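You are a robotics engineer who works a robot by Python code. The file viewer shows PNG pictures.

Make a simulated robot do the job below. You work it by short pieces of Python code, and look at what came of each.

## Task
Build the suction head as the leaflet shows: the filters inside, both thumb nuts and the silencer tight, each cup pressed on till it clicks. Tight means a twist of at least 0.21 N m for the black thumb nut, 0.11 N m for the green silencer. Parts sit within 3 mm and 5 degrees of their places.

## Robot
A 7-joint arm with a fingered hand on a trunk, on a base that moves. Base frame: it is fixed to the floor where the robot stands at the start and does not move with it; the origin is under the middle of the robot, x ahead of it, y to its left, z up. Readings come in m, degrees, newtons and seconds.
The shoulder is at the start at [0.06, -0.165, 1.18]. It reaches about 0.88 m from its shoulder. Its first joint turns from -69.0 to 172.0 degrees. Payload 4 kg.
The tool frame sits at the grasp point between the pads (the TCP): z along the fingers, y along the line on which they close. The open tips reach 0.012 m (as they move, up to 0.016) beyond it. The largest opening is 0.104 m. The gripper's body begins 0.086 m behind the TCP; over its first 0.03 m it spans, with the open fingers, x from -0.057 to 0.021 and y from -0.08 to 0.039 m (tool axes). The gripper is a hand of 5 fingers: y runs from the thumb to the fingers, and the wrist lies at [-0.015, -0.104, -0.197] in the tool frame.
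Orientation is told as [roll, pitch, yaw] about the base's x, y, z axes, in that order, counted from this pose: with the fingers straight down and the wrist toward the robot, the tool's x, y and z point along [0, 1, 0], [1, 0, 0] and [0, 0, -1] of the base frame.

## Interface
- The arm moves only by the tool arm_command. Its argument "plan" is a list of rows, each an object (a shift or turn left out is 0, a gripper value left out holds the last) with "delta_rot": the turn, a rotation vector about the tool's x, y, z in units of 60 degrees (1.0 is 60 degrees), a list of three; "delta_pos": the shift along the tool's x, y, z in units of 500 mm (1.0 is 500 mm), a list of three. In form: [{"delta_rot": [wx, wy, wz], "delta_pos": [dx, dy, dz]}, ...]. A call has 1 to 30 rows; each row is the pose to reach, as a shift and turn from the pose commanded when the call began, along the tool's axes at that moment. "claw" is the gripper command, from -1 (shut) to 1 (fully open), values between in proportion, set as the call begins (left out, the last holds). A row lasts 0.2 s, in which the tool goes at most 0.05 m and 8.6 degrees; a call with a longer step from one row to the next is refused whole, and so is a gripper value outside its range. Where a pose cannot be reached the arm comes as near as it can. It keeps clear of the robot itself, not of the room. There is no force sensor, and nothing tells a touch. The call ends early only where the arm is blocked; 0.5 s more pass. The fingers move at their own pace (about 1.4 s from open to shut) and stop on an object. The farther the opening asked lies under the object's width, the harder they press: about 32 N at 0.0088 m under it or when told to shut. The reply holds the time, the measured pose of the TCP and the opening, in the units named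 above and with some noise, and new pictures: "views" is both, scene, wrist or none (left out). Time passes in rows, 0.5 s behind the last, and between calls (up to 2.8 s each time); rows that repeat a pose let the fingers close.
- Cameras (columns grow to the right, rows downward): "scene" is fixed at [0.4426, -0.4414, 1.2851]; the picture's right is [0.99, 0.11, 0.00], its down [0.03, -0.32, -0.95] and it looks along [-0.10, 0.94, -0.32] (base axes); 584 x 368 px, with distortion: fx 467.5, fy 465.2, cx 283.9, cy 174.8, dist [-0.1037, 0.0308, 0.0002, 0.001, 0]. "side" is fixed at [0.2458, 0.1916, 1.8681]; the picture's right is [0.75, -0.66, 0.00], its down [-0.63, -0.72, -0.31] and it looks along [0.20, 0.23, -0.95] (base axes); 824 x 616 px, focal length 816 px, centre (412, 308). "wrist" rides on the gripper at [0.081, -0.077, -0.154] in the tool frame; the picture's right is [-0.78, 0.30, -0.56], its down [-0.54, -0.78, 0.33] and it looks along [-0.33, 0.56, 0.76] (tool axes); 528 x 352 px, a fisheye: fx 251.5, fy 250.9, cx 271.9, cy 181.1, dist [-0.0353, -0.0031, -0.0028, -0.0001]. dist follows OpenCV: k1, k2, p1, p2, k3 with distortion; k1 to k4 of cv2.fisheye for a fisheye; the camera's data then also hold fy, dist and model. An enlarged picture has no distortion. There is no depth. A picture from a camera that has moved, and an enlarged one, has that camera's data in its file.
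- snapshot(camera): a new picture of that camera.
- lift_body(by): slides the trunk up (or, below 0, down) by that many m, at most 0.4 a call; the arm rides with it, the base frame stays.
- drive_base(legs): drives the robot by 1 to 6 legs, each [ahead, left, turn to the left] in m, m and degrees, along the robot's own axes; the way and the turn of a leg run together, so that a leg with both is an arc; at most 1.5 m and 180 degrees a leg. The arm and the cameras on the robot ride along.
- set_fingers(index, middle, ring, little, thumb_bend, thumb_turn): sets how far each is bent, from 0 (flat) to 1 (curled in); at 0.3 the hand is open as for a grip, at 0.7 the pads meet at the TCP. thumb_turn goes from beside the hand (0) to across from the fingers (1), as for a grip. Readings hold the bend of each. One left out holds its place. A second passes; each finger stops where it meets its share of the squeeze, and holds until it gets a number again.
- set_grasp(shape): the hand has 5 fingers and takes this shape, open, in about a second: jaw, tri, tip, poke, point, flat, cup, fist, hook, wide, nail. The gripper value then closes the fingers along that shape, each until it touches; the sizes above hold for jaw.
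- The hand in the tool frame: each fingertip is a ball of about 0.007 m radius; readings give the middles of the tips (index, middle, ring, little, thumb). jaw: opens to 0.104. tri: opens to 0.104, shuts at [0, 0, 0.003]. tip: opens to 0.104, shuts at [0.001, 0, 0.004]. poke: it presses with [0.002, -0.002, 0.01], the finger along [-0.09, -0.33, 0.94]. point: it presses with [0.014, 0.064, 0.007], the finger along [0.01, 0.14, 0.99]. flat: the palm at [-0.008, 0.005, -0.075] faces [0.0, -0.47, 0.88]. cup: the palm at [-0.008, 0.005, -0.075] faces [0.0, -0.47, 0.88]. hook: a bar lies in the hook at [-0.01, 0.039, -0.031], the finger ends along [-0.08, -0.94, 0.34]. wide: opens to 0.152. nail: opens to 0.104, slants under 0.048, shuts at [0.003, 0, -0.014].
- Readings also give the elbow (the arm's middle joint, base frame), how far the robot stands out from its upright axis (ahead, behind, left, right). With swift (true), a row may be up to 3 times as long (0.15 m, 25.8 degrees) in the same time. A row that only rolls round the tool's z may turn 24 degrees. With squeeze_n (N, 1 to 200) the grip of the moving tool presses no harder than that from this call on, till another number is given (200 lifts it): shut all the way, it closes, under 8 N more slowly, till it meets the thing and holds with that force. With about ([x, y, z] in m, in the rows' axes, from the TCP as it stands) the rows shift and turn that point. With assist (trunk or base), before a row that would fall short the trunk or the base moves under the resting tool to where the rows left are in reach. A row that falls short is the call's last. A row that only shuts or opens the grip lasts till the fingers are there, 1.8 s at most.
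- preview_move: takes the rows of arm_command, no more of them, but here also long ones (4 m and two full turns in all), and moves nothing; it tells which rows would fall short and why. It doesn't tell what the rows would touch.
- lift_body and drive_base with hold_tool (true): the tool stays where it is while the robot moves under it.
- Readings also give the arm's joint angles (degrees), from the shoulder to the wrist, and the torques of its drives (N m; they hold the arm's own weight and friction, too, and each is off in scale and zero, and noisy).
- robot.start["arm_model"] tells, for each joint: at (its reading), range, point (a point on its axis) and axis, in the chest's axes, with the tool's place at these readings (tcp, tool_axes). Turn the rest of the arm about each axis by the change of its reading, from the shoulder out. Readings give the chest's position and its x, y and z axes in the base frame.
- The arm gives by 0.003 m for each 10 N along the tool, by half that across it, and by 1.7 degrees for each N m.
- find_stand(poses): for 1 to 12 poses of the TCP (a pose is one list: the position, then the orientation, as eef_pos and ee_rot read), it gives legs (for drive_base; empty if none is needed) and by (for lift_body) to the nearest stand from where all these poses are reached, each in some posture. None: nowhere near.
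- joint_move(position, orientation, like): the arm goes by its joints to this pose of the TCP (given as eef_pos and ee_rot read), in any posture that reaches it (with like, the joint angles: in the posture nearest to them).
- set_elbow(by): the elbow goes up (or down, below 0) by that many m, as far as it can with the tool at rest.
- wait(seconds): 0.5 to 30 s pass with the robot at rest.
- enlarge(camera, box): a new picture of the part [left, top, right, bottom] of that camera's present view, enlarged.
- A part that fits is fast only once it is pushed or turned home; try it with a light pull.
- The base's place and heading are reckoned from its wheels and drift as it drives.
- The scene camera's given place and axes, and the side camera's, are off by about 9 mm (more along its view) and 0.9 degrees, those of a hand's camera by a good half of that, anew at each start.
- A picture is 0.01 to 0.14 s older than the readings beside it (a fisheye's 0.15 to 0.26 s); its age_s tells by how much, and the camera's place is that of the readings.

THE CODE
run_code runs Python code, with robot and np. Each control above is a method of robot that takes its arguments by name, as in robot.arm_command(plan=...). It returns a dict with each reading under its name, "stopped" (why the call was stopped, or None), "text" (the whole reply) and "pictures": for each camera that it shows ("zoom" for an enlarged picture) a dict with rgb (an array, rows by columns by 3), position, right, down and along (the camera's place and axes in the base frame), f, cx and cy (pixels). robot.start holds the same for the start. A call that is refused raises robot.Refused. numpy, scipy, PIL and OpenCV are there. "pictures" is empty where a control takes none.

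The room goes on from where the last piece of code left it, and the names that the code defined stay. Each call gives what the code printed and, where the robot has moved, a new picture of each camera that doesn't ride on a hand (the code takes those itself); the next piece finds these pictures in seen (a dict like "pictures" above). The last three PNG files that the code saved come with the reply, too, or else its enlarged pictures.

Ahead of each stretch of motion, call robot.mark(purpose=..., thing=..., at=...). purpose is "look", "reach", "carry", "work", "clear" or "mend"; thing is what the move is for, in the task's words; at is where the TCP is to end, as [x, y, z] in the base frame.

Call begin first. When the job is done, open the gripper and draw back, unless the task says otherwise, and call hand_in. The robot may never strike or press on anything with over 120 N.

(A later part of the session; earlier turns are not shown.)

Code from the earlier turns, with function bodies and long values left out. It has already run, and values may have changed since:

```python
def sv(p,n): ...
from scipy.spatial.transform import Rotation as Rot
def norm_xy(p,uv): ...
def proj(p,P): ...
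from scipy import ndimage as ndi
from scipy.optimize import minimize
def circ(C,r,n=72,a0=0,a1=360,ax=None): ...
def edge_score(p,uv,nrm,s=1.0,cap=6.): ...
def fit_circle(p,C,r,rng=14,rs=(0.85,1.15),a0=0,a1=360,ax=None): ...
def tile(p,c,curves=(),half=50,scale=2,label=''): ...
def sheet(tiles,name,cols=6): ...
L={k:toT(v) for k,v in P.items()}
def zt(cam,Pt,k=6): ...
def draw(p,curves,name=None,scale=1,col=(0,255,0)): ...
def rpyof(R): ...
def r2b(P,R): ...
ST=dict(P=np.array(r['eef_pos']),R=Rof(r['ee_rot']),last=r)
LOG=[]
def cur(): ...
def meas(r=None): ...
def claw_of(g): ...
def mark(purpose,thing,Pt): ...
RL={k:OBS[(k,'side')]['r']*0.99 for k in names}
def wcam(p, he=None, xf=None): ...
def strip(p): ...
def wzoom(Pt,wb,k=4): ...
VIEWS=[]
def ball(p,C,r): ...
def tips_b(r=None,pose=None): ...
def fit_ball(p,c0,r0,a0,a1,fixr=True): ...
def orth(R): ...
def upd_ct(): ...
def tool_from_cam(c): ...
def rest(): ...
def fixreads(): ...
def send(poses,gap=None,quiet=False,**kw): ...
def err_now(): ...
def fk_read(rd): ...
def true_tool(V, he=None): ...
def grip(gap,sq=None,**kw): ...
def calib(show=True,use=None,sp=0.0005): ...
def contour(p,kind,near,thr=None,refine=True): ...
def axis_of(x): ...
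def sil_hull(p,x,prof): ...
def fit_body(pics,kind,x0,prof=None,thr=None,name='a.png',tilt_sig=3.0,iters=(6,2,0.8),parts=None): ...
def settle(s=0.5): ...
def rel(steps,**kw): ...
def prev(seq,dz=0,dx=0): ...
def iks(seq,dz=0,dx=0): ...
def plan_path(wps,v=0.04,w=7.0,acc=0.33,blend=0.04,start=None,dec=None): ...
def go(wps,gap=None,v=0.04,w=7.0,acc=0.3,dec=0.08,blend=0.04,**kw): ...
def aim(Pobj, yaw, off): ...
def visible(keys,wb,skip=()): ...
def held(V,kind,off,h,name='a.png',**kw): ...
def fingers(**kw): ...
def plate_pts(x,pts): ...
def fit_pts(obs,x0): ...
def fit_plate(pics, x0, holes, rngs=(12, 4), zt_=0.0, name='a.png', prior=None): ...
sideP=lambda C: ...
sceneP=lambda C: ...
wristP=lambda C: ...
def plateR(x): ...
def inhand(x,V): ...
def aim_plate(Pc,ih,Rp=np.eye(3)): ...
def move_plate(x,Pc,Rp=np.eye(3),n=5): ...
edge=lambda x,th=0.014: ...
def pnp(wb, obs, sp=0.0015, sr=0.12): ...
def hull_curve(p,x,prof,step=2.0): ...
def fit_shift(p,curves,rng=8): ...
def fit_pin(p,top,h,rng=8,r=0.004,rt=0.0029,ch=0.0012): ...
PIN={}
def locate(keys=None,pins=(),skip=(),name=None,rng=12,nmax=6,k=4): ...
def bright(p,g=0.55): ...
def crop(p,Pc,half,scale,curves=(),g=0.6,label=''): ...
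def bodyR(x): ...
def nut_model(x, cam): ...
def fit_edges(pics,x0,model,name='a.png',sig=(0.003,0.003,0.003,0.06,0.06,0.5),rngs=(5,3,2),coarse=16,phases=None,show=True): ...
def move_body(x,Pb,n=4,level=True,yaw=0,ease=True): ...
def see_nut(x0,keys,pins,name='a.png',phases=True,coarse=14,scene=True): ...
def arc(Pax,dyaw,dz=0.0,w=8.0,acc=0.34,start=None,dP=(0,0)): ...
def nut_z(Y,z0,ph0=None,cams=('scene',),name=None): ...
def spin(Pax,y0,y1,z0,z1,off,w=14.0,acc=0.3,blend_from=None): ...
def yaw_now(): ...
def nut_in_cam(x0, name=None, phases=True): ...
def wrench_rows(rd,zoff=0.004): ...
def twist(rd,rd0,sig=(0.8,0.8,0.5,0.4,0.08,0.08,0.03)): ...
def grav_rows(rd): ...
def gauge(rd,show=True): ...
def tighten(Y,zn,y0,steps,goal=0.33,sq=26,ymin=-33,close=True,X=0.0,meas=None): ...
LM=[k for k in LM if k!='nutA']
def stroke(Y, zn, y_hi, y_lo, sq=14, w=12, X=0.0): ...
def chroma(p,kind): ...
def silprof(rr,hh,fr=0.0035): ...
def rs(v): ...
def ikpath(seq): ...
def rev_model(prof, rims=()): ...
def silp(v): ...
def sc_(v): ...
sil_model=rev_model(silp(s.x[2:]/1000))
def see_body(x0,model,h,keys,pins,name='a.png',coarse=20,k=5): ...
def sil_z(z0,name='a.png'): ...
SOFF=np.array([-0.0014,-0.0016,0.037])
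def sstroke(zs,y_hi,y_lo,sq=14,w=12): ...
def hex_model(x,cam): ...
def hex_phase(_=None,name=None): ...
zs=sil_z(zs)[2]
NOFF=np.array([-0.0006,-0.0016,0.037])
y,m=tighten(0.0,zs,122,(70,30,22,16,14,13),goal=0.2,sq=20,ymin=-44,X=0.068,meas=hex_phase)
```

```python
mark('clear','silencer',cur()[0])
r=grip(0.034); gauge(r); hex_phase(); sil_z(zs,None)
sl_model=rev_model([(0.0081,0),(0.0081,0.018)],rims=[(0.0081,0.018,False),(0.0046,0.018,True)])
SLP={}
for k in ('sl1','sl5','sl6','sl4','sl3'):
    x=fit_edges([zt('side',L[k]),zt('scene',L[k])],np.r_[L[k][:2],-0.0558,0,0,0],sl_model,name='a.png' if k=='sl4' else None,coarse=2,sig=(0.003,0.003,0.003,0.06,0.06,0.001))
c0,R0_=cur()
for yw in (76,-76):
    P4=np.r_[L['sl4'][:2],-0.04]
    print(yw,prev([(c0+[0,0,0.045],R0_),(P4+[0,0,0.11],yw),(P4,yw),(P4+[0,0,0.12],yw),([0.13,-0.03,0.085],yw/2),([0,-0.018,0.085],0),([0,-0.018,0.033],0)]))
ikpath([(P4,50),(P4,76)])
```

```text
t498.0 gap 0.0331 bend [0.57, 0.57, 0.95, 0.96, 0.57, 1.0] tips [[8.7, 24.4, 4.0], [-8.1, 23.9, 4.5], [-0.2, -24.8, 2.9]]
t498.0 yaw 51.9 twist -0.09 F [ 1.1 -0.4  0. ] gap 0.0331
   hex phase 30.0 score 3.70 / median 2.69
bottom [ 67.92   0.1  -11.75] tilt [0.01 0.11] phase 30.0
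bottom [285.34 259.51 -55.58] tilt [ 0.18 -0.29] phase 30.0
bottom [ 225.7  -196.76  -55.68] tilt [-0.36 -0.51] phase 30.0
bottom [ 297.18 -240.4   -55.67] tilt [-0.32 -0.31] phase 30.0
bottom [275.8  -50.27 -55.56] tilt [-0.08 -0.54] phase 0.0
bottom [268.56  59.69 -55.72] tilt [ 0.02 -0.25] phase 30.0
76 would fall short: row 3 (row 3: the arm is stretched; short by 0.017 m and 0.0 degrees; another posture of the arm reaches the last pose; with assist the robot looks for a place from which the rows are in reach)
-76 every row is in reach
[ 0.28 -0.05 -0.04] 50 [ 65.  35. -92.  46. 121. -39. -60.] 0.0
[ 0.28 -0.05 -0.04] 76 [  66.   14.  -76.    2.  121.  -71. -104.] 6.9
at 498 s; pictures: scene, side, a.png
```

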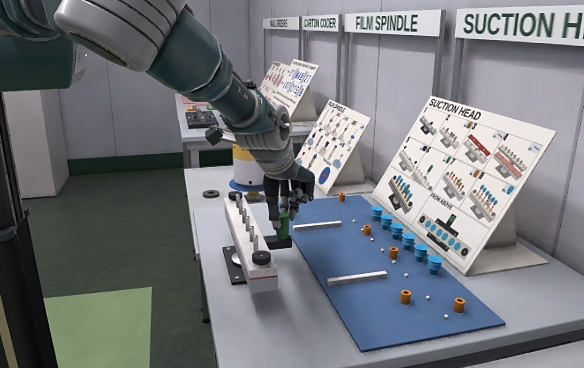

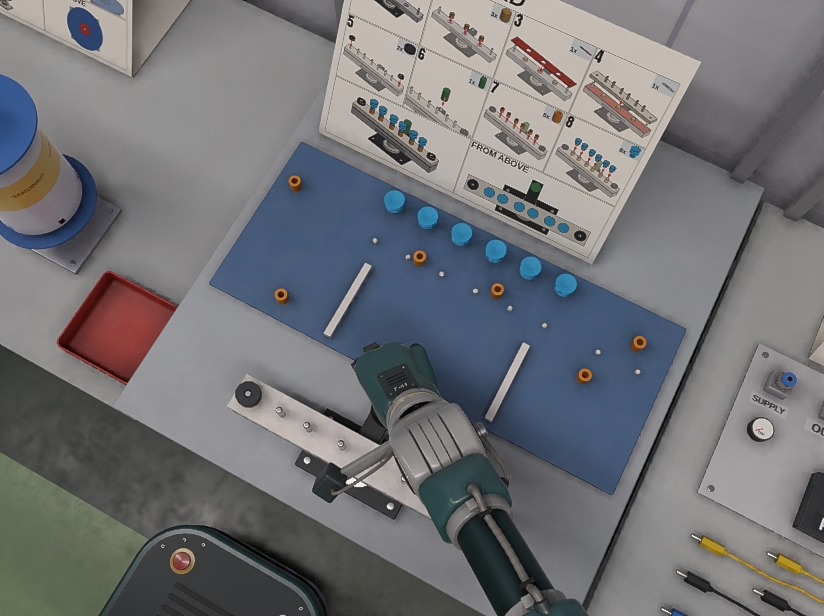

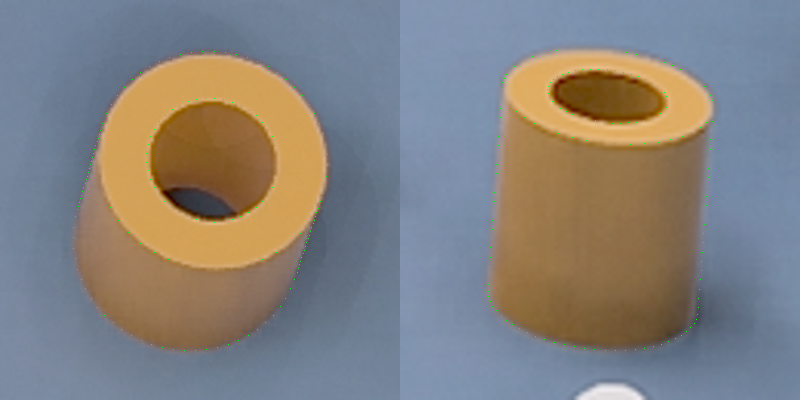

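```python
BOD={'nutL':(np.r_[0,0.142,0.01707,0,0,np.radians(11.2)],nut_model,0.008),'nutR':(np.r_[0.0001,-0.142,0.01703,0,0,np.radians(19.4)],nut_model,0.008),'silF':(np.r_[0.068,0.0001,-0.0118,0,0,0],sil_model,0.03)}
def fit_model2d(p,x,model,rng=12):
    M=model(x,p['position']); R=bodyR(x); X=x[:3]+M[0]@R.T; uv=proj(p,X); t=proj(p,X+M[1]@R.T*1e-4)-uv; t/=np.linalg.norm(t,axis=1,keepdims=True); nr=np.stack([t[:,1],-t[:,0]],1)
    best=max((edge_score(p,uv+[du,dv],nr,1.5),du,dv) for du in np.arange(-rng,rng+1,2) for dv in np.arange(-rng,rng+1,2))
    x0=np.array(best[1:],float); d=minimize(lambda d:-edge_score(p,uv+d,nr,1.0),x0,method='Nelder-Mead',options=dict(initial_simplex=x0+np.vstack([np.zeros(2),np.eye(2)*0.8]),xatol=0.02,fatol=1e-4)).x
    return d,uv+d
def seen_by(wb,X,m=8):
    u,v=proj(wb,X)[0]; d=np.array(X)-wb['position']; ang=np.degrees(np.arccos(d@wb['along']/np.linalg.norm(d)))
    lim=np.interp(v,[0,100,120,140,175,200,235,352],[400,340,325,280,250,240,232,232])
    return 22<u<lim-m and 18<v<335 and ang<57
def locate(keys=None,pins=None,bods=None,skip=(),name=None,rng=12,nmax=6,k=4):
    raw=strip(robot.snapshot(camera='wrist')['pictures']['wrist']); wb=wcam(raw)
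    dist=lambda X:np.linalg.norm(X-wb['position'])
    if pins is None: pins=sorted([q for q in PIN if q[0]=='n' and q not in skip and PIN[q]['h']>0 and seen_by(wb,PIN[q]['top'],6) and seen_by(wb,PIN[q]['top']-[0,0,PIN[q]['h']],6)],key=lambda q:dist(PIN[q]['top']))[:3]
    if bods is None: bods=[b for b in BOD if b not in skip and seen_by(wb,BOD[b][0][:3]+[0,0,BOD[b][2]],22)]
    ks=keys if keys is not None else sorted(visible(LM,wb,skip),key=lambda k:dist(L[k]))[:max(2,nmax-len(pins)-len(bods))]
    T=[];obs=[];kk=[]
    for key in ks:
        p=wzoom(L[key],wb,k); c,r_,uv,sc=fit_circle(p,L[key],RL[key],rng=rng,rs=(1,1)); obs.append((L[key].copy(),norm_xy(p,c)[0])); T.append((p,c,uv,key)); kk.append(key)
    for key in pins:
        q=PIN[key]; p=wzoom(q['top']-[0,0,q['h']/2],wb,k); c,uv=fit_pin(p,q['top'],q['h'],rng=rng+4); obs.append((q['top'].copy(),norm_xy(p,c)[0])); T.append((p,uv.mean(0),uv,key)); kk.append(key)
    for key in bods:
        x,model,h=BOD[key]; A_=x[:3]+[0,0,h]; p=wzoom(A_,wb,k); d,uv=fit_model2d(p,x,model,rng+4); obs.append((A_,norm_xy(p,proj(p,A_)[0]+d)[0])); T.append((p,uv.mean(0),uv,key)); kk.append(key)
    q,d,e=pnp(wb,obs)
    for _ in range(3):
        en=np.linalg.norm(e,axis=1)
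        if en.max()<0.3 or len(en)<=3: break
        j=en.argmax(); print(' drop',kk.pop(j),round(en[j],2)); obs.pop(j); q,d,e=pnp(wb,obs)
    if name: sheet([tile(p,c,[uv],half=max(50,int(np.ptp(uv,axis=0).max()*0.6)),scale=1,label=key).resize((150,150)) for p,c,uv,key in T],name,min(8,len(T)))
    V=dict(raw=raw,obs=obs,keys=kk,pose=q,e=e,read={k:v for k,v in ST['last'].items() if k!='pictures'},cmd=(ST['P'].copy(),ST['R'].copy()))
    VIEWS.append(V); pt,Rt=true_tool(V); V['tool']=(pt,Rt); pc,Rc=cur()
    print('tool',np.round(pt*1000,2),np.round(rpyof(Rt),2),'true-cmd',np.round((pt-pc)*1000,2),np.round(np.degrees(Rot.from_matrix(Rt@Rc.T).as_rotvec()),2),'res',dict(zip(kk,np.round(np.linalg.norm(e,axis=1),2).tolist())))
    return V
def see_body(x0,model,h,name='a.png',lname=None,coarse=20,k=6,skip=(),**kw):
    V=locate(name=lname,skip=skip,**kw); C=x0[:3]+[0,0,h/2]
    x=fit_edges([wzoom(C,V['pose'],k),zt('scene',C)],x0,model,name=name,coarse=coarse,sig=(0.003,0.003,0.003,0.08,0.08,0.001),rngs=(7,5,3,2))
    pt,Rt=V['tool']; print('   in tool',np.round(Rt.T@(x[:3]-pt)*1000,2)); return V,x
E=np.array([0.0008,0.0009,-0.0008]); ER=Rot.from_rotvec(np.radians([0.25,0.08,0.15])).as_matrix()
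SLOFF=np.array([-0.0017,-0.0012,0.0147])
def fetch(key,yaw,thing,off,gap,zc=0.078,up=None):
    pg,Rg=aim([L[key][0],L[key][1],-0.0558],yaw,off); mark('reach',thing,pg); c0,R0_=cur()
    wps=[([c0[0],c0[1],max(zc,c0[2])],R0_),([pg[0],pg[1],zc-0.02],Rg),(pg,Rg)]
    t=prev(wps); 
    if 'every row' not in t: print(t); raise RuntimeError('reach')
    return go(wps,gap=gap,blend=[up or 0.02,0.05])
def carry(Y,zb,thing,off,zc=0.082,yaw=0,X=-0.0007):
    pp,Rp=aim([X,Y,zb],yaw,off); mark('carry',thing,pp-[0,0,0.03]); c0,R0_=cur(); zc=max(zc,pp[2]+0.014)
    wps=[([c0[0],c0[1],zc],R0_),([pp[0],pp[1],zc],Rp),(pp,Rp)]
    t=prev(wps)
    if 'every row' not in t: print(t); raise RuntimeError('reach')
    r=go(wps,blend=[0.06,0.8*(zc-pp[2])]); settle(); return r
r=fetch('sl2',0,'sleeve',SLOFF,0.029); LM.remove('sl2')
p=zt('scene',L['sl2']); draw(p,[circ(L['sl2'],0.0081)],'b.png',1.2)
r=grip(0.0,9)
r=carry(0.098,0.051,'sleeve',SLOFF)
V,x=see_body(np.r_[-0.0007,0.098,0.051,0,0,0],sl_model,0.018,lname='c.png',skip=['n1'])
```

```text
t502.3 cmd [137.8 192.9 -40.3] [-0.2 -0.1 -0.1] meas-cmd [0.8 1.2 0.2] [ 0.19 -0.06  0.03] gap 0.0287 q [63.6, 21.6, -102.4, 93.4, 22.9, -68.4, 93.5] chest z 1.331
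    cam-derived - cmd [ 1.8  2.2 -0.1] [0.58 0.04 0.19]
t503.6 gap 0.007 bend [0.7, 0.66, 0.96, 0.97, 0.66, 1.0] tips [[9.3, 5.8, 3.0], [-8.2, 11.9, 4.3], [1.4, -11.4, 2.1]]
t506.5 cmd [-0.3 98.8 66.5] [-0.2 -0.1 -0.1] meas-cmd [3.2 0.4 2. ] [ 0.19 -0.06  0.03] gap 0.006 q [68.6, 44.6, -104.0, 135.5, 21.1, -86.4, 99.2] chest z 1.3312
    cam-derived - cmd [ 1.5  1.7 -2.1] [0.45 0.17 0.1 ]
tool [  1.04 100.29  66.1 ] [ 0.2   0.06 -0.09] true-cmd [ 1.34  1.49 -0.4 ] [0.45 0.14 0.06] res {'sl3': 0.13, 'sl1': 0.03, 'cup1': 0.08, 'cup2': 0.11, 'nutL': 0.03}
bottom [ 1.21 97.14 50.99] tilt [2.7  2.23] phase 0.0
   in tool [-3.2   0.19 15.09]
at 507 s; pictures: scene, side, b.png, c.png, a.png
```

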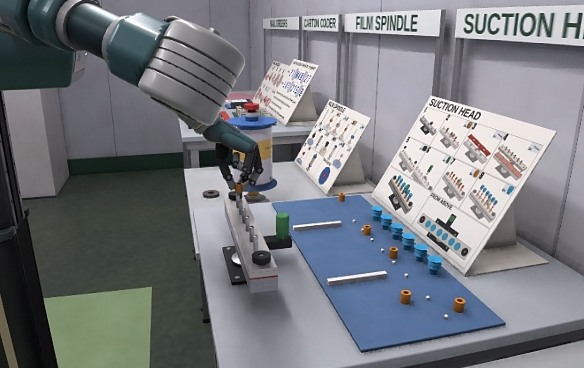

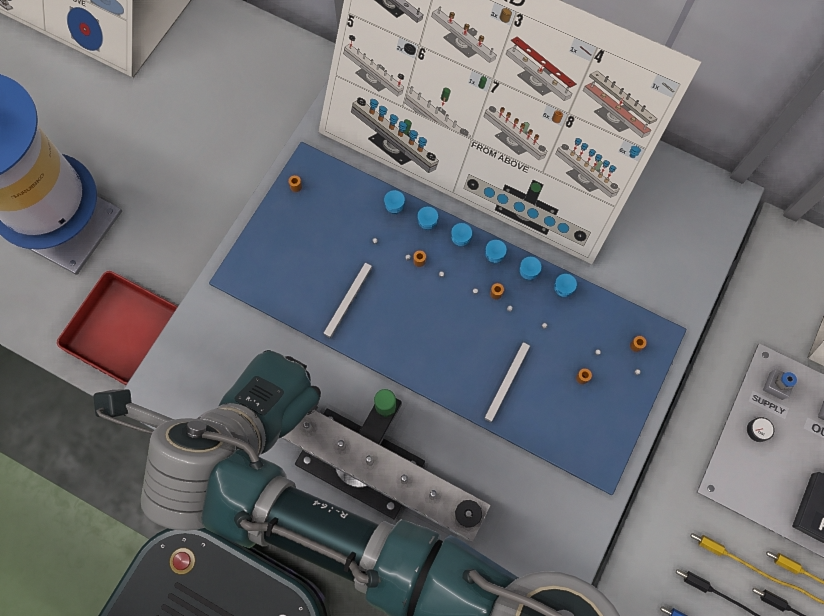

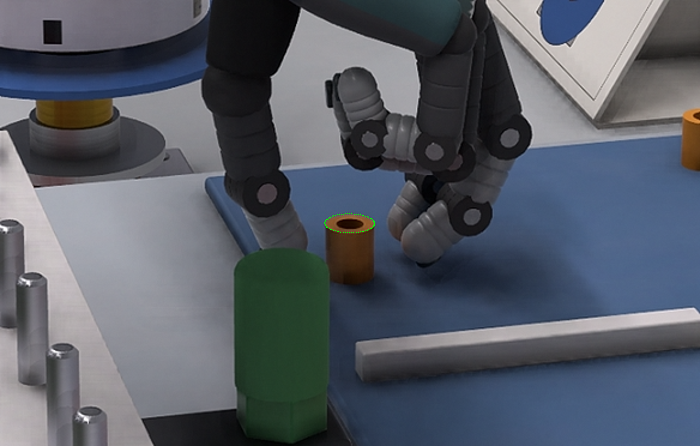

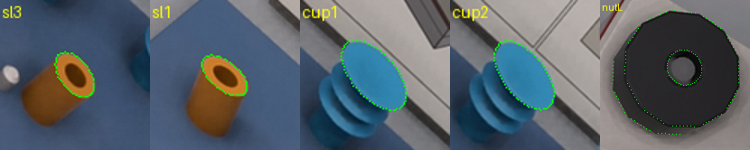

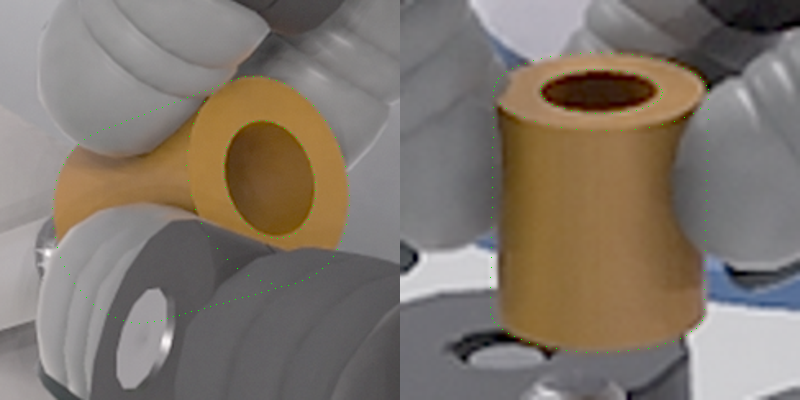

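```python
def keyed(p,kind):
    im=np.asarray(p['rgb'],float); R_,G_,B_=im[...,0],im[...,1],im[...,2]; s=R_+G_+B_+20
    m={'sleeve':(R_-B_)/s,'cup':(B_+G_-2*R_)/s}[kind]; lo,hi={'sleeve':(0.03,0.40),'cup':(0.25,0.75)}[kind]
    a=np.clip((m-lo)/(hi-lo),0,1); inner=ndi.gaussian_filter(ndi.binary_erosion(a>0.6,iterations=3).astype(float),1.0)
    q={k:v for k,v in p.items() if k[0]!='g'}
    for sg in (0.9,1.0,1.5):
        lum=np.sqrt(im/255)*255; gs=[]
        for o in ((0,1),(1,0)):
            gs.append(np.stack([ndi.gaussian_filter(a*70,sg,order=o),inner*ndi.gaussian_filter(lum[...,1],sg,order=o),inner*ndi.gaussian_filter(lum[...,0 if kind=='sleeve' else 2],sg,order=o)],-1))
        q['g%.1f'%sg]=tuple(gs)
    return q
def fit_part(V,x0,model,h,kind,name='a.png',coarse=20,k=6):
    C=x0[:3]+[0,0,h/2]
    x=fit_edges([keyed(wzoom(C,V['pose'],k),kind),keyed(zt('scene',C),kind)],x0,model,name=name,coarse=coarse,sig=(0.003,0.003,0.003,0.08,0.08,0.001),rngs=(7,5,3,2,1.5))
    pt,Rt=V['tool']; print('   in tool',np.round(Rt.T@(x[:3]-pt)*1000,2)); return x
sl_model=rev_model([(0.00805,0),(0.00805,0.018)],rims=[(0.00805,0.018,False),(0.0046,0.018,True)])
for k in ('sl4','sl5'): fit_edges([keyed(zt('side',L[k]),'sleeve'),keyed(zt('scene',L[k]),'sleeve')],np.r_[L[k][:2],-0.0558,0,0,0],sl_model,name=None,coarse=2,sig=(0.003,0.003,0.003,0.06,0.06,0.001))
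x=fit_part(V,np.r_[-0.0007,0.098,0.051,0,0,0],sl_model,0.018,'sleeve')
```

```text
bottom [275.88 -50.56 -55.62] tilt [-0.76 -0.89] phase 30.0
bottom [ 225.74 -197.    -55.76] tilt [-1.11 -0.9 ] phase 0.0
bottom [ 1.24 97.13 50.92] tilt [2.28 2.67] phase 0.0
   in tool [-3.21  0.22 15.17]
at 507 s; pictures: a.png
```

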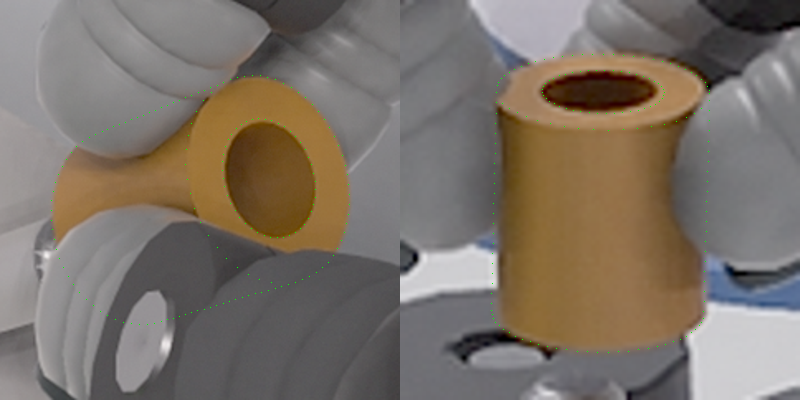

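```python
def insert(x,Y,z_end,tiltk=0.7,X=-0.0007,z_align=0.048,step=0.005):
    xx=x.copy(); xx[3:5]*=tiltk
    ps_=move_body(xx,[X,Y,min(z_align,x[2])],n=3); c,R=ps_[-1]; z0=min(z_align,x[2]); d=z0-z_end
    ds=[0.0015,0.0035,0.006]; 
    while ds[-1]+step<d-0.002: ds.append(ds[-1]+step)
    ds=[a for a in ds if a<d-0.001]+[d]
    return send(ps_+[(c-[0,0,a],R) for a in ds])
r=insert(x,0.098,0.037); print(r['joint torques'],r['finger_gap'])
p=zt('scene',[0,0.098,0.045]); draw(bright(p,0.75),[circ([-0.0007,0.098,z_],0.0081) for z_ in (0.037,0.055)],'a.png',1.5)
```

```text
t508.9 cmd [ -2.7 100.1  52.5] [-1.8 -2.  -0.1] meas-cmd [ 1.3 -0.7  1. ] [ 0.09 -0.09  0.  ] gap 0.0046 q [67.4, 42.4, -106.9, 134.6, 16.6, -88.8, 100.9] chest z 1.3307
    cam-derived - cmd [ 1.3  1.5 -0.2] [0.17 0.03 0.12]
[9.8, 1.51, 4.08, 3.68, -0.65, 0.09, 0.0] 0.0046
at 509 s; pictures: scene, side, a.png
```

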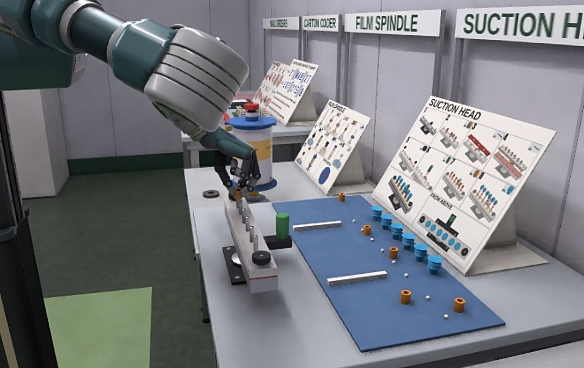

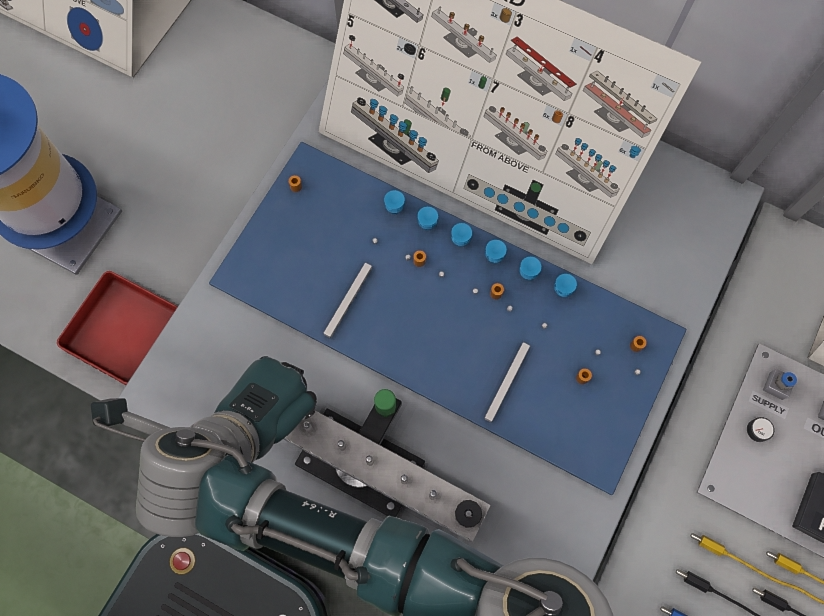

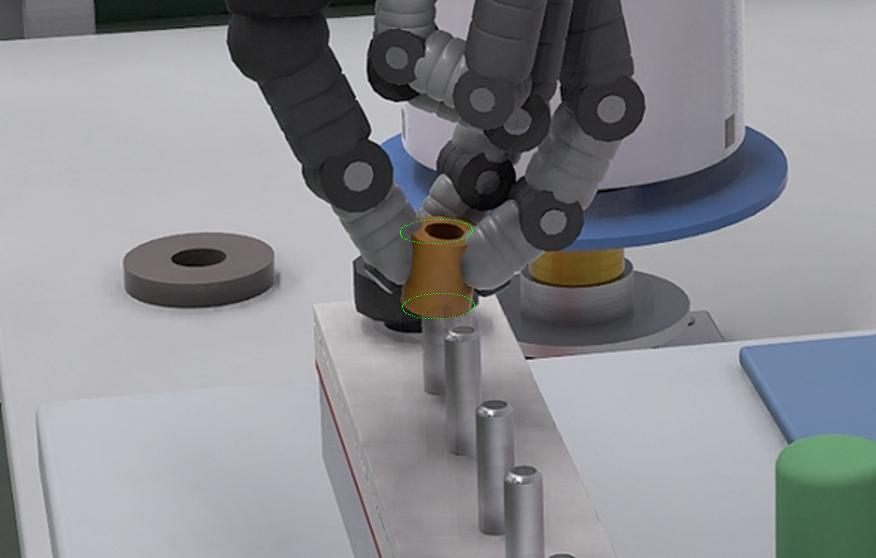

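```python
import inspect
print(cur(), meas())
print(E, ER)
print(LM, PIN, BOD.keys())
print(L)
```

```text
(array([-0.0027,  0.1001,  0.0525]), array([[ 0.0032,  0.9994,  0.034 ],
       [ 0.9995, -0.0021, -0.0322],
       [-0.0321,  0.0341, -0.9989]])) (array([-0.0014,  0.0994,  0.0535]), array([[ 0.0032,  0.9994,  0.0356],
       [ 0.9995, -0.0021, -0.0307],
       [-0.0306,  0.0357, -0.9989]]))
[ 0.0008  0.0009 -0.0008] [[ 1.     -0.0026  0.0014]
 [ 0.0026  1.     -0.0044]
 [-0.0014  0.0044  1.    ]]
['sl1', 'sl3', 'sl4', 'sl5', 'sl6', 'cup1', 'cup2', 'cup3', 'cup4', 'cup5', 'cup6'] {'n1': {'top': array([-0.0007,  0.0981,  0.045 ]), 'h': 0.028}, 'n2': {'top': array([-0.0007,  0.0621,  0.045 ]), 'h': 0.028}, 'n3': {'top': array([-0.0007,  0.0181,  0.045 ]), 'h': 0.028}, 'n4': {'top': array([-0.0007, -0.0179,  0.045 ]), 'h': 0.028}, 'n5': {'top': array([-0.0007, -0.0619,  0.045 ]), 'h': 0.028}, 'n6': {'top': array([-0.0007, -0.0979,  0.045 ]), 'h': 0.028}, 'stL': {'top': array([0.   , 0.142, 0.031]), 'h': 0.014}, 'stR': {'top': array([ 0.   , -0.142,  0.031]), 'h': 0.014}, 'stS': {'top': array([ 0.068,  0.   , -0.001]), 'h': 0.011}} dict_keys(['nutL', 'nutR', 'silF'])
{'hole1': array([-0.  ,  0.08,  0.  ]), 'hole2': array([0., 0., 0.]), 'hole3': array([-0.  , -0.08,  0.  ]), 'nutA': array([ 0.2634,  0.2114, -0.0408]), 'nutB': array([ 0.189 ,  0.214 , -0.0408]), 'sl1': array([ 0.2853,  0.2594, -0.0377]), 'sl2': array([ 0.1374,  0.1921, -0.0377]), 'sl3': array([ 0.2684,  0.0597, -0.0377]), 'sl4': array([ 0.2757, -0.0503, -0.0377]), 'sl5': array([ 0.2255, -0.1967, -0.0377]), 'sl6': array([ 0.297 , -0.2403, -0.0377]), 'f1': array([ 0.2775, -0.16  , -0.037 ]), 'f2': array([ 0.2463, -0.2456, -0.037 ]), 'f3': array([ 0.1765, -0.206 , -0.037 ]), 'cup6': array([ 0.3199, -0.1249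, -0.0266]), 'cup1': array([ 0.3199,  0.1251, -0.0266]), 'covhL': array([ 0.2069,  0.1421, -0.0319]), 'covhR': array([ 0.2069, -0.1419, -0.0319]), 'gashL': array([ 0.143 ,  0.1421, -0.0428]), 'gashR': array([ 0.143 , -0.1419, -0.0428]), 'cup2': array([ 0.3199,  0.075 , -0.0266]), 'cup3': array([ 0.3199,  0.0251, -0.0266]), 'cup4': array([ 0.3199, -0.025 , -0.0266]), 'cup5': array([ 0.3199, -0.0749, -0.0266]), 'gasb1': array([ 0.143 ,  0.0801, -0.0428]), 'gasb2': array([ 0.1431,  0.0001, -0.0428]), 'gasb3': array([ 0.143 , -0.08  , -0.0428]), 'studL': array([0.0002, 0.1418, 0.0298]), 'studR': array([-0.0001, -0.1417,  0.0301]), 'silstud': array([ 0.068 , -0.0003, -0.0018]), 'sil': array([ 0.2684,  0.1092, -0.0088]), 'barc_fl': array([0.0221, 0.1599, 0.0001]), 'barc_nl': array([-0.022 ,  0.1596,  0.0007]), 'barc_fr': array([ 0.022 , -0.1597, -0.0001]), 'barc_nr': array([-0.022 , -0.1592, -0.0008]), 'nip1': array([ 0.2075,  0.0986, -0.0056]), 'nip2': array([ 0.2071,  0.0624, -0.0055]), 'nip3': array([ 0.207 ,  0.0182, -0.0048]), 'nip4': array([ 0.2066, -0.0183, -0.0039]), 'nip5': array([ 0.2069, -0.0619, -0.0045]), 'nip6': array([ 0.2071, -0.0976, -0.0047])}
at 509 s; pictures: none, as the robot has not moved
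```

```python
from PIL import Image
p=zt('scene',np.array([-0.0007,0.098,0.04]),6)
Image.fromarray(p['rgb']).save('a.png')
w=robot.snapshot(camera='wrist')['pictures']['wrist']
Image.fromarray(w['rgb']).resize((1056,704),Image.LANCZOS).save('b.png')
s=robot.snapshot(camera='scene')['pictures']['scene']
Image.fromarray(s['rgb']).resize((1168,736),Image.LANCZOS).save('c.png')
```

```text
at 509 s; pictures: a.png, b.png, c.png
```

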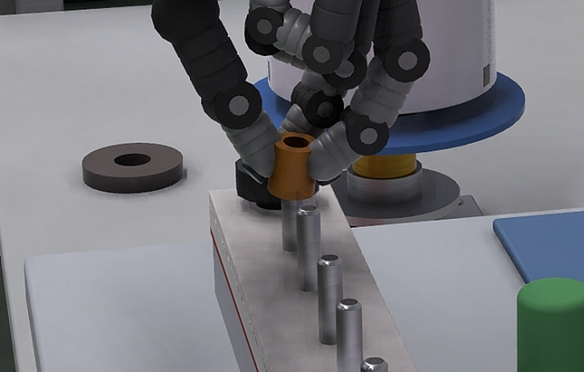

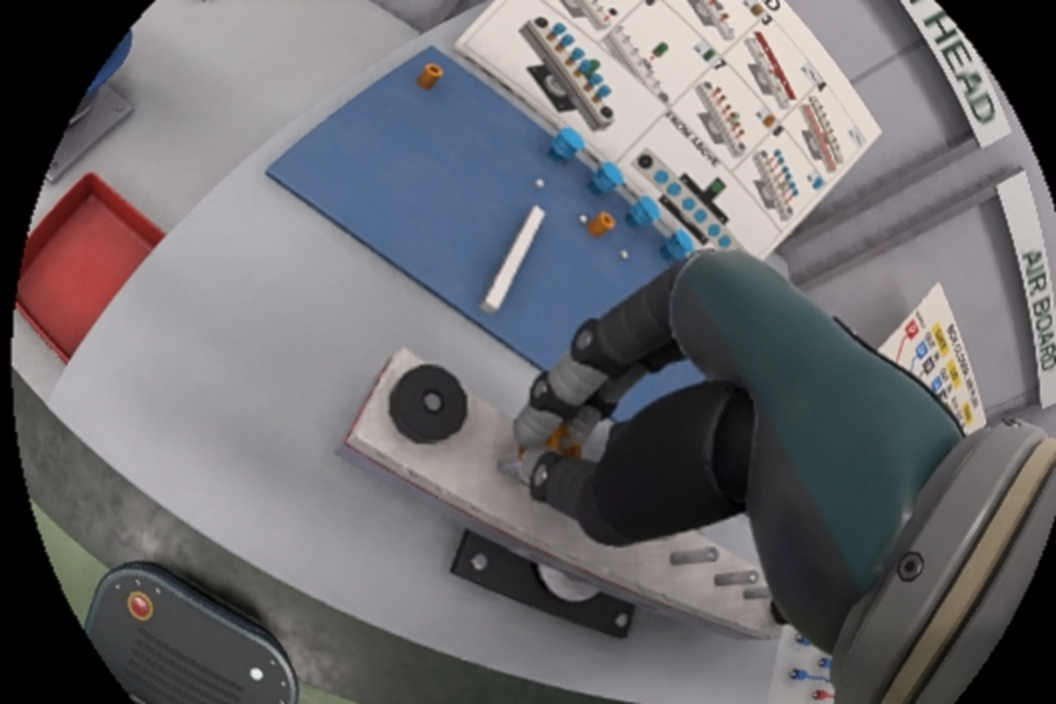

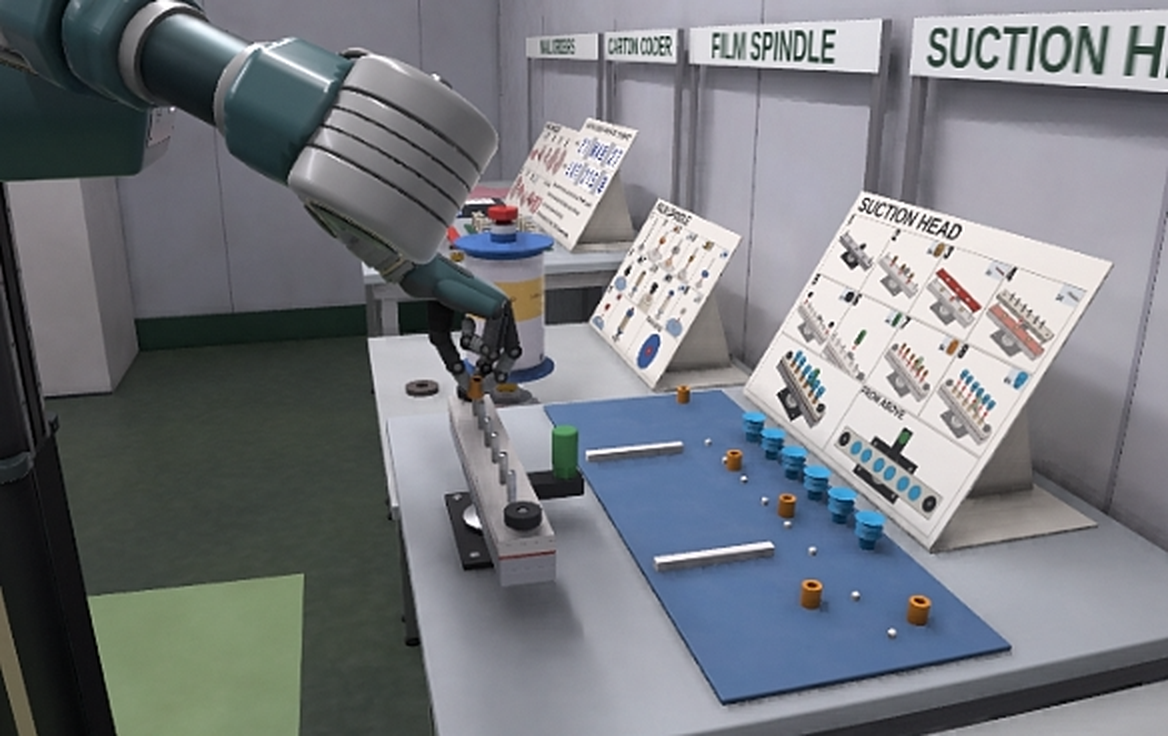

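```python
c,R=cur(); mark('carry','sleeve',c-[0,0,0.018])
r=rel([[-0.3,0,-3],[-0.6,0,-8],[-0.8,0,-13],[-0.8,0,-17],[-0.8,0,-18.5]])
gauge(r)
settle()
p=zt('scene',np.array([-0.0007,0.098,0.03]),6); sv(p,'a.png')
```

```text
t510.4 cmd [ -3.5 100.1  34. ] [-1.8 -2.  -0.1] meas-cmd [2.3 6.3 2.9] [ 0.39 -0.19  0.31] gap 0.0034 q [65.4, 41.9, -107.6, 132.5, 14.0, -86.9, 101.3] chest z 1.3312
    cam-derived - cmd [4.  6.5 1.7] [ 0.57 -0.05  0.43]
t510.4 yaw 0.2 twist -0.10 F [-4.  -7.6 -0.7] gap 0.0034
at 511 s; pictures: scene, side, a.png
```

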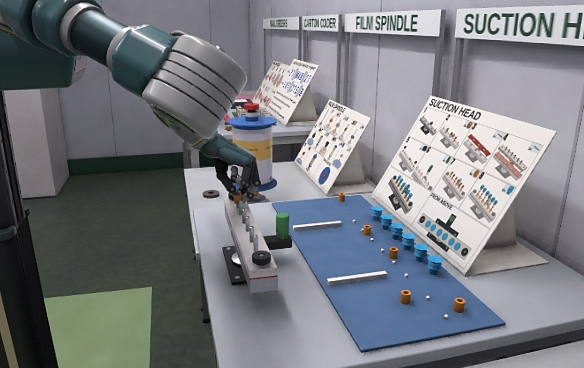

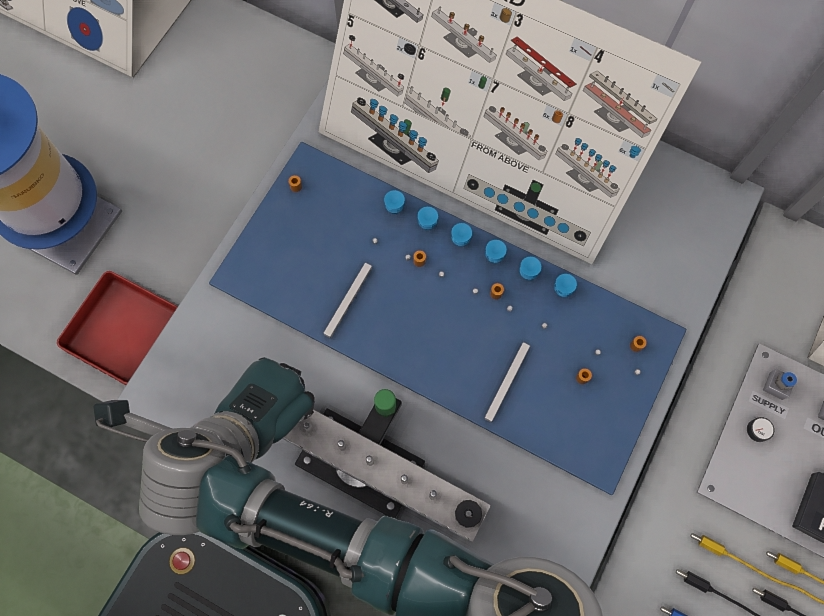

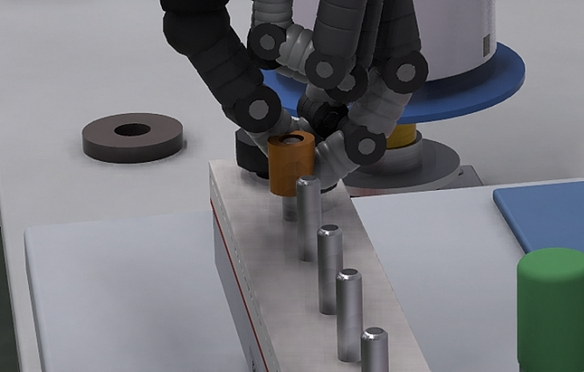

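```python
print(r['text']); print(ST['last']['text'])
print([ (j.get('range')) for j in robot.start['arm_model']['joints']] if 'joints' in robot.start['arm_model'] else robot.start['arm_model'])
V=locate(skip=['n1'])
sv(bright(wzoom(np.array([-0.0007,0.098,0.035]),V['pose'],5)),'b.png')
sv(bright(zt('side',np.array([-0.0007,0.098,0.035]),6)),'c.png')
```

```text
time: 510.4
eef_pos: [0.2506, 0.4292, 0.9483]
ee_rot: [-1.4, -2.1, 20.4]
finger_gap: 0.0034
shape: tri
bend: [0.7, 0.69, 1.0, 1.0, 0.74, 1.0]
fingertips: [[0.0094, 0.0054, 0.0045], [-0.0086, 0.009, 0.0033], [-0.0248, -0.0051, -0.0652], [-0.0366, -0.0058, -0.0696], [0.0016, 0.0006, -0.0013]]
joint angles: [65.4, 41.9, -107.6, 132.5, 14.0, -86.9, 101.3]
joint torques: [8.3, 7.96, 1.35, 1.89, 0.38, -1.57, -0.28]
elbow: [0.2751, 0.0944, 1.2152]
joints allow a turn about the tool's z of: [70.0, -80.0]
trunk travel left (down, up): [-0.827, 0.083]
robot x, y, heading: [-0.1328, 0.3469, 19.7]
stands out: [0.44, 0.24, 0.24, 0.45]
chest position: [-0.1306, 0.3486, 1.3312]
chest axes: [[0.9397, 0.342, -0.0024], [-0.342, 0.9397, 0.0002], [0.0023, 0.0006, 1.0]]
time: 510.9
eef_pos: [0.2507, 0.429, 0.948]
ee_rot: [-1.4, -2.1, 20.4]
finger_gap: 0.0031
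shape: tri
bend: [0.7, 0.69, 1.0, 1.0, 0.74, 1.0]
fingertips: [[0.0094, 0.0054, 0.0045], [-0.0086, 0.009, 0.0033], [-0.0248, -0.0051, -0.0652], [-0.0366, -0.0058, -0.0696], [0.0016, 0.0006, -0.0013]]
joint angles: [65.4, 41.9, -107.6, 132.4, 14.0, -86.9, 101.3]
joint torques: [8.48, 8.14, 1.37, 1.87, 0.38, -1.67, -0.3]
elbow: [0.2741, 0.0926, 1.2153]
trunk travel left (down, up): [-0.827, 0.083]
robot x, y, heading: [-0.1327, 0.3468, 19.7]
stands out: [0.44, 0.24, 0.24, 0.45]
chest position: [-0.1305, 0.3486, 1.3312]
chest axes: [[0.9398, 0.3417, -0.0025], [-0.3417, 0.9398, 0.0001], [0.0024, 0.0007, 1.0]]
{'at': [138.27, -19.07, -66.46, 98.51, 104.08, -107.59, 121.97], 'range': [[-66.0, 170.0], [-23.0, 147.0], [-147.0, 147.0], [2.0, 144.0], [-164.0, 164.0], [-115.0, 115.0], [-172.0, 172.0]], 'point': [[0.0585, -0.0954, -0.0001], [0.0585, -0.1654, -0.0001], [0.1226, -0.1321, 0.072], [0.2622, -0.037, 0.2409], [0.2132, 0.0548, 0.2485], [0.0859, 0.2308, 0.2348], [0.1191, 0.2308, 0.1909]], 'axis': [[0.0, -1.0, -0.0003], [0.7472, 0.0002, -0.6646], [0.6282, 0.3265, 0.7063], [-0.5983, -0.3777, 0.7067], [-0.5849, 0.8086, -0.0631], [0.6767, 0.5294, 0.5117], [0.603, 0.0003, -0.7978]], 'slides': [False, False, False, False, False, False, False], 'tcp': [0.1907, 0.2458, 0.0377], 'tool_axes': [[-0.0002, 1.0, 0.0002], [1.0, 0.0002, 0.0014], [0.0014, 0.0002, -1.0]]}
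tool [ -0.57 106.58  34.62] [-1.34 -2.03  0.23] true-cmd [2.98 6.48 0.65] [ 0.5  -0.08  0.37] res {'sl3': 0.08, 'sl1': 0.03, 'cup1': 0.07, 'cup2': 0.15}
at 511 s; pictures: b.png, c.png
```

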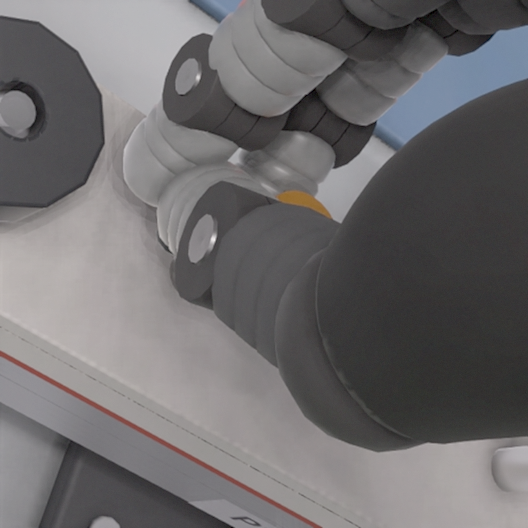

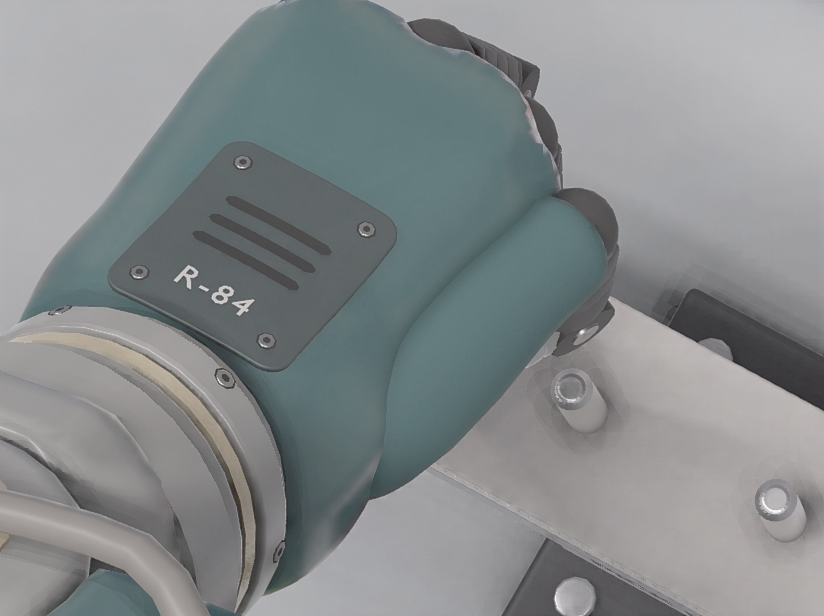

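```python
c,R=cur(); mark('clear','sleeve',c)
r=grip(0.029); print(meas()[0]*1000-c*1000)
p=zt('scene',np.array([-0.0007,0.098,0.03]),6); sv(p,'a.png')
V=locate(skip=['n1'])
sv(bright(wzoom(np.array([-0.0007,0.098,0.03]),V['pose'],5)),'b.png')
```

```text
t512.0 gap 0.028 bend [0.59, 0.59, 0.95, 0.96, 0.59, 1.0] tips [[9.4, 21.1, 4.6], [-8.2, 21.1, 4.1], [0.5, -23.1, 3.2]]
[1.8726 0.5097 2.8316]
tool [ -1.76 100.2   32.82] [-1.71 -1.85 -0.11] true-cmd [ 1.79  0.1  -1.15] [0.13 0.11 0.02] res {'sl3': 0.07, 'sl1': 0.02, 'cup1': 0.04, 'cup2': 0.04}
at 512 s; pictures: scene, side, a.png, b.png
```

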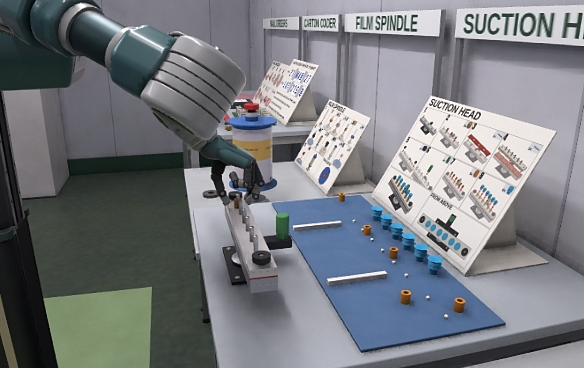

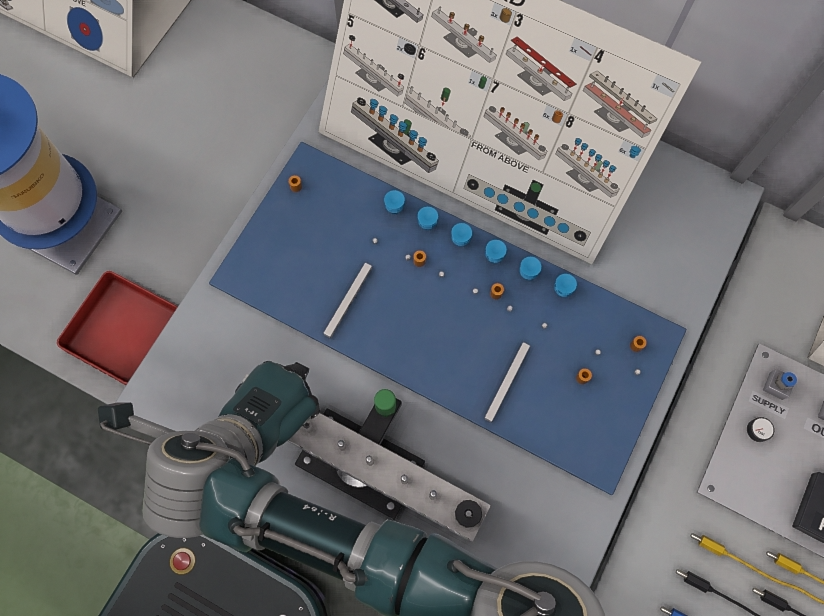

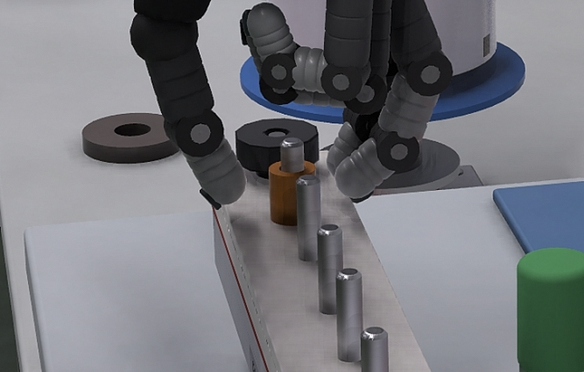

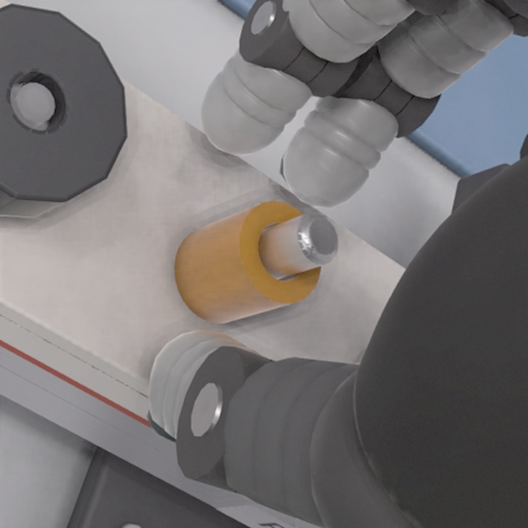

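```python
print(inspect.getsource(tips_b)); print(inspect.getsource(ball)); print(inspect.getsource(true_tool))
pt,Rt=V['tool']; tp=np.array(ST['last']['fingertips'])
T=[pt+Rt@tp[i] for i in (0,1,4)]
pw=wzoom(np.array([-0.0007,0.098,0.03]),V['pose'],4); ps=zt('scene',np.array([-0.0007,0.098,0.03]),6)
def sph(C,r,p):
    a=C-p['position']; a/=np.linalg.norm(a); e1=np.cross(a,[0,0,1.]); e1/=np.linalg.norm(e1); e2=np.cross(a,e1); t=np.linspace(0,2*np.pi,80)
    return C+r*(np.cos(t)[:,None]*e1+np.sin(t)[:,None]*e2)
draw(bright(pw),[sph(c_,0.007,pw) for c_ in T],'a.png',1.5)
draw(bright(ps),[sph(c_,0.007,ps) for c_ in T],'b.png',2)
for q in LOG[-14:]:
    try: print(q['time'],q['finger_gap'],q['bend'],[np.round(np.array(q['fingertips'][i])*1000,1).tolist() for i in (0,1,4)])
    except Exception as e: print(type(q),e); break
```

```text
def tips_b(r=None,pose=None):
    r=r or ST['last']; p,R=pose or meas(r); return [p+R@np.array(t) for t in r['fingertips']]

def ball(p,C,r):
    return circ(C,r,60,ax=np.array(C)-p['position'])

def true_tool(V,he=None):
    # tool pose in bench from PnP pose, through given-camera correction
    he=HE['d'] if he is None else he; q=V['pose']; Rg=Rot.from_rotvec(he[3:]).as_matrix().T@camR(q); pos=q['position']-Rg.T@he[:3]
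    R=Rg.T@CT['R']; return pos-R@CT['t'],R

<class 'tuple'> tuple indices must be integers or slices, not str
at 512 s; pictures: a.png, b.png
```

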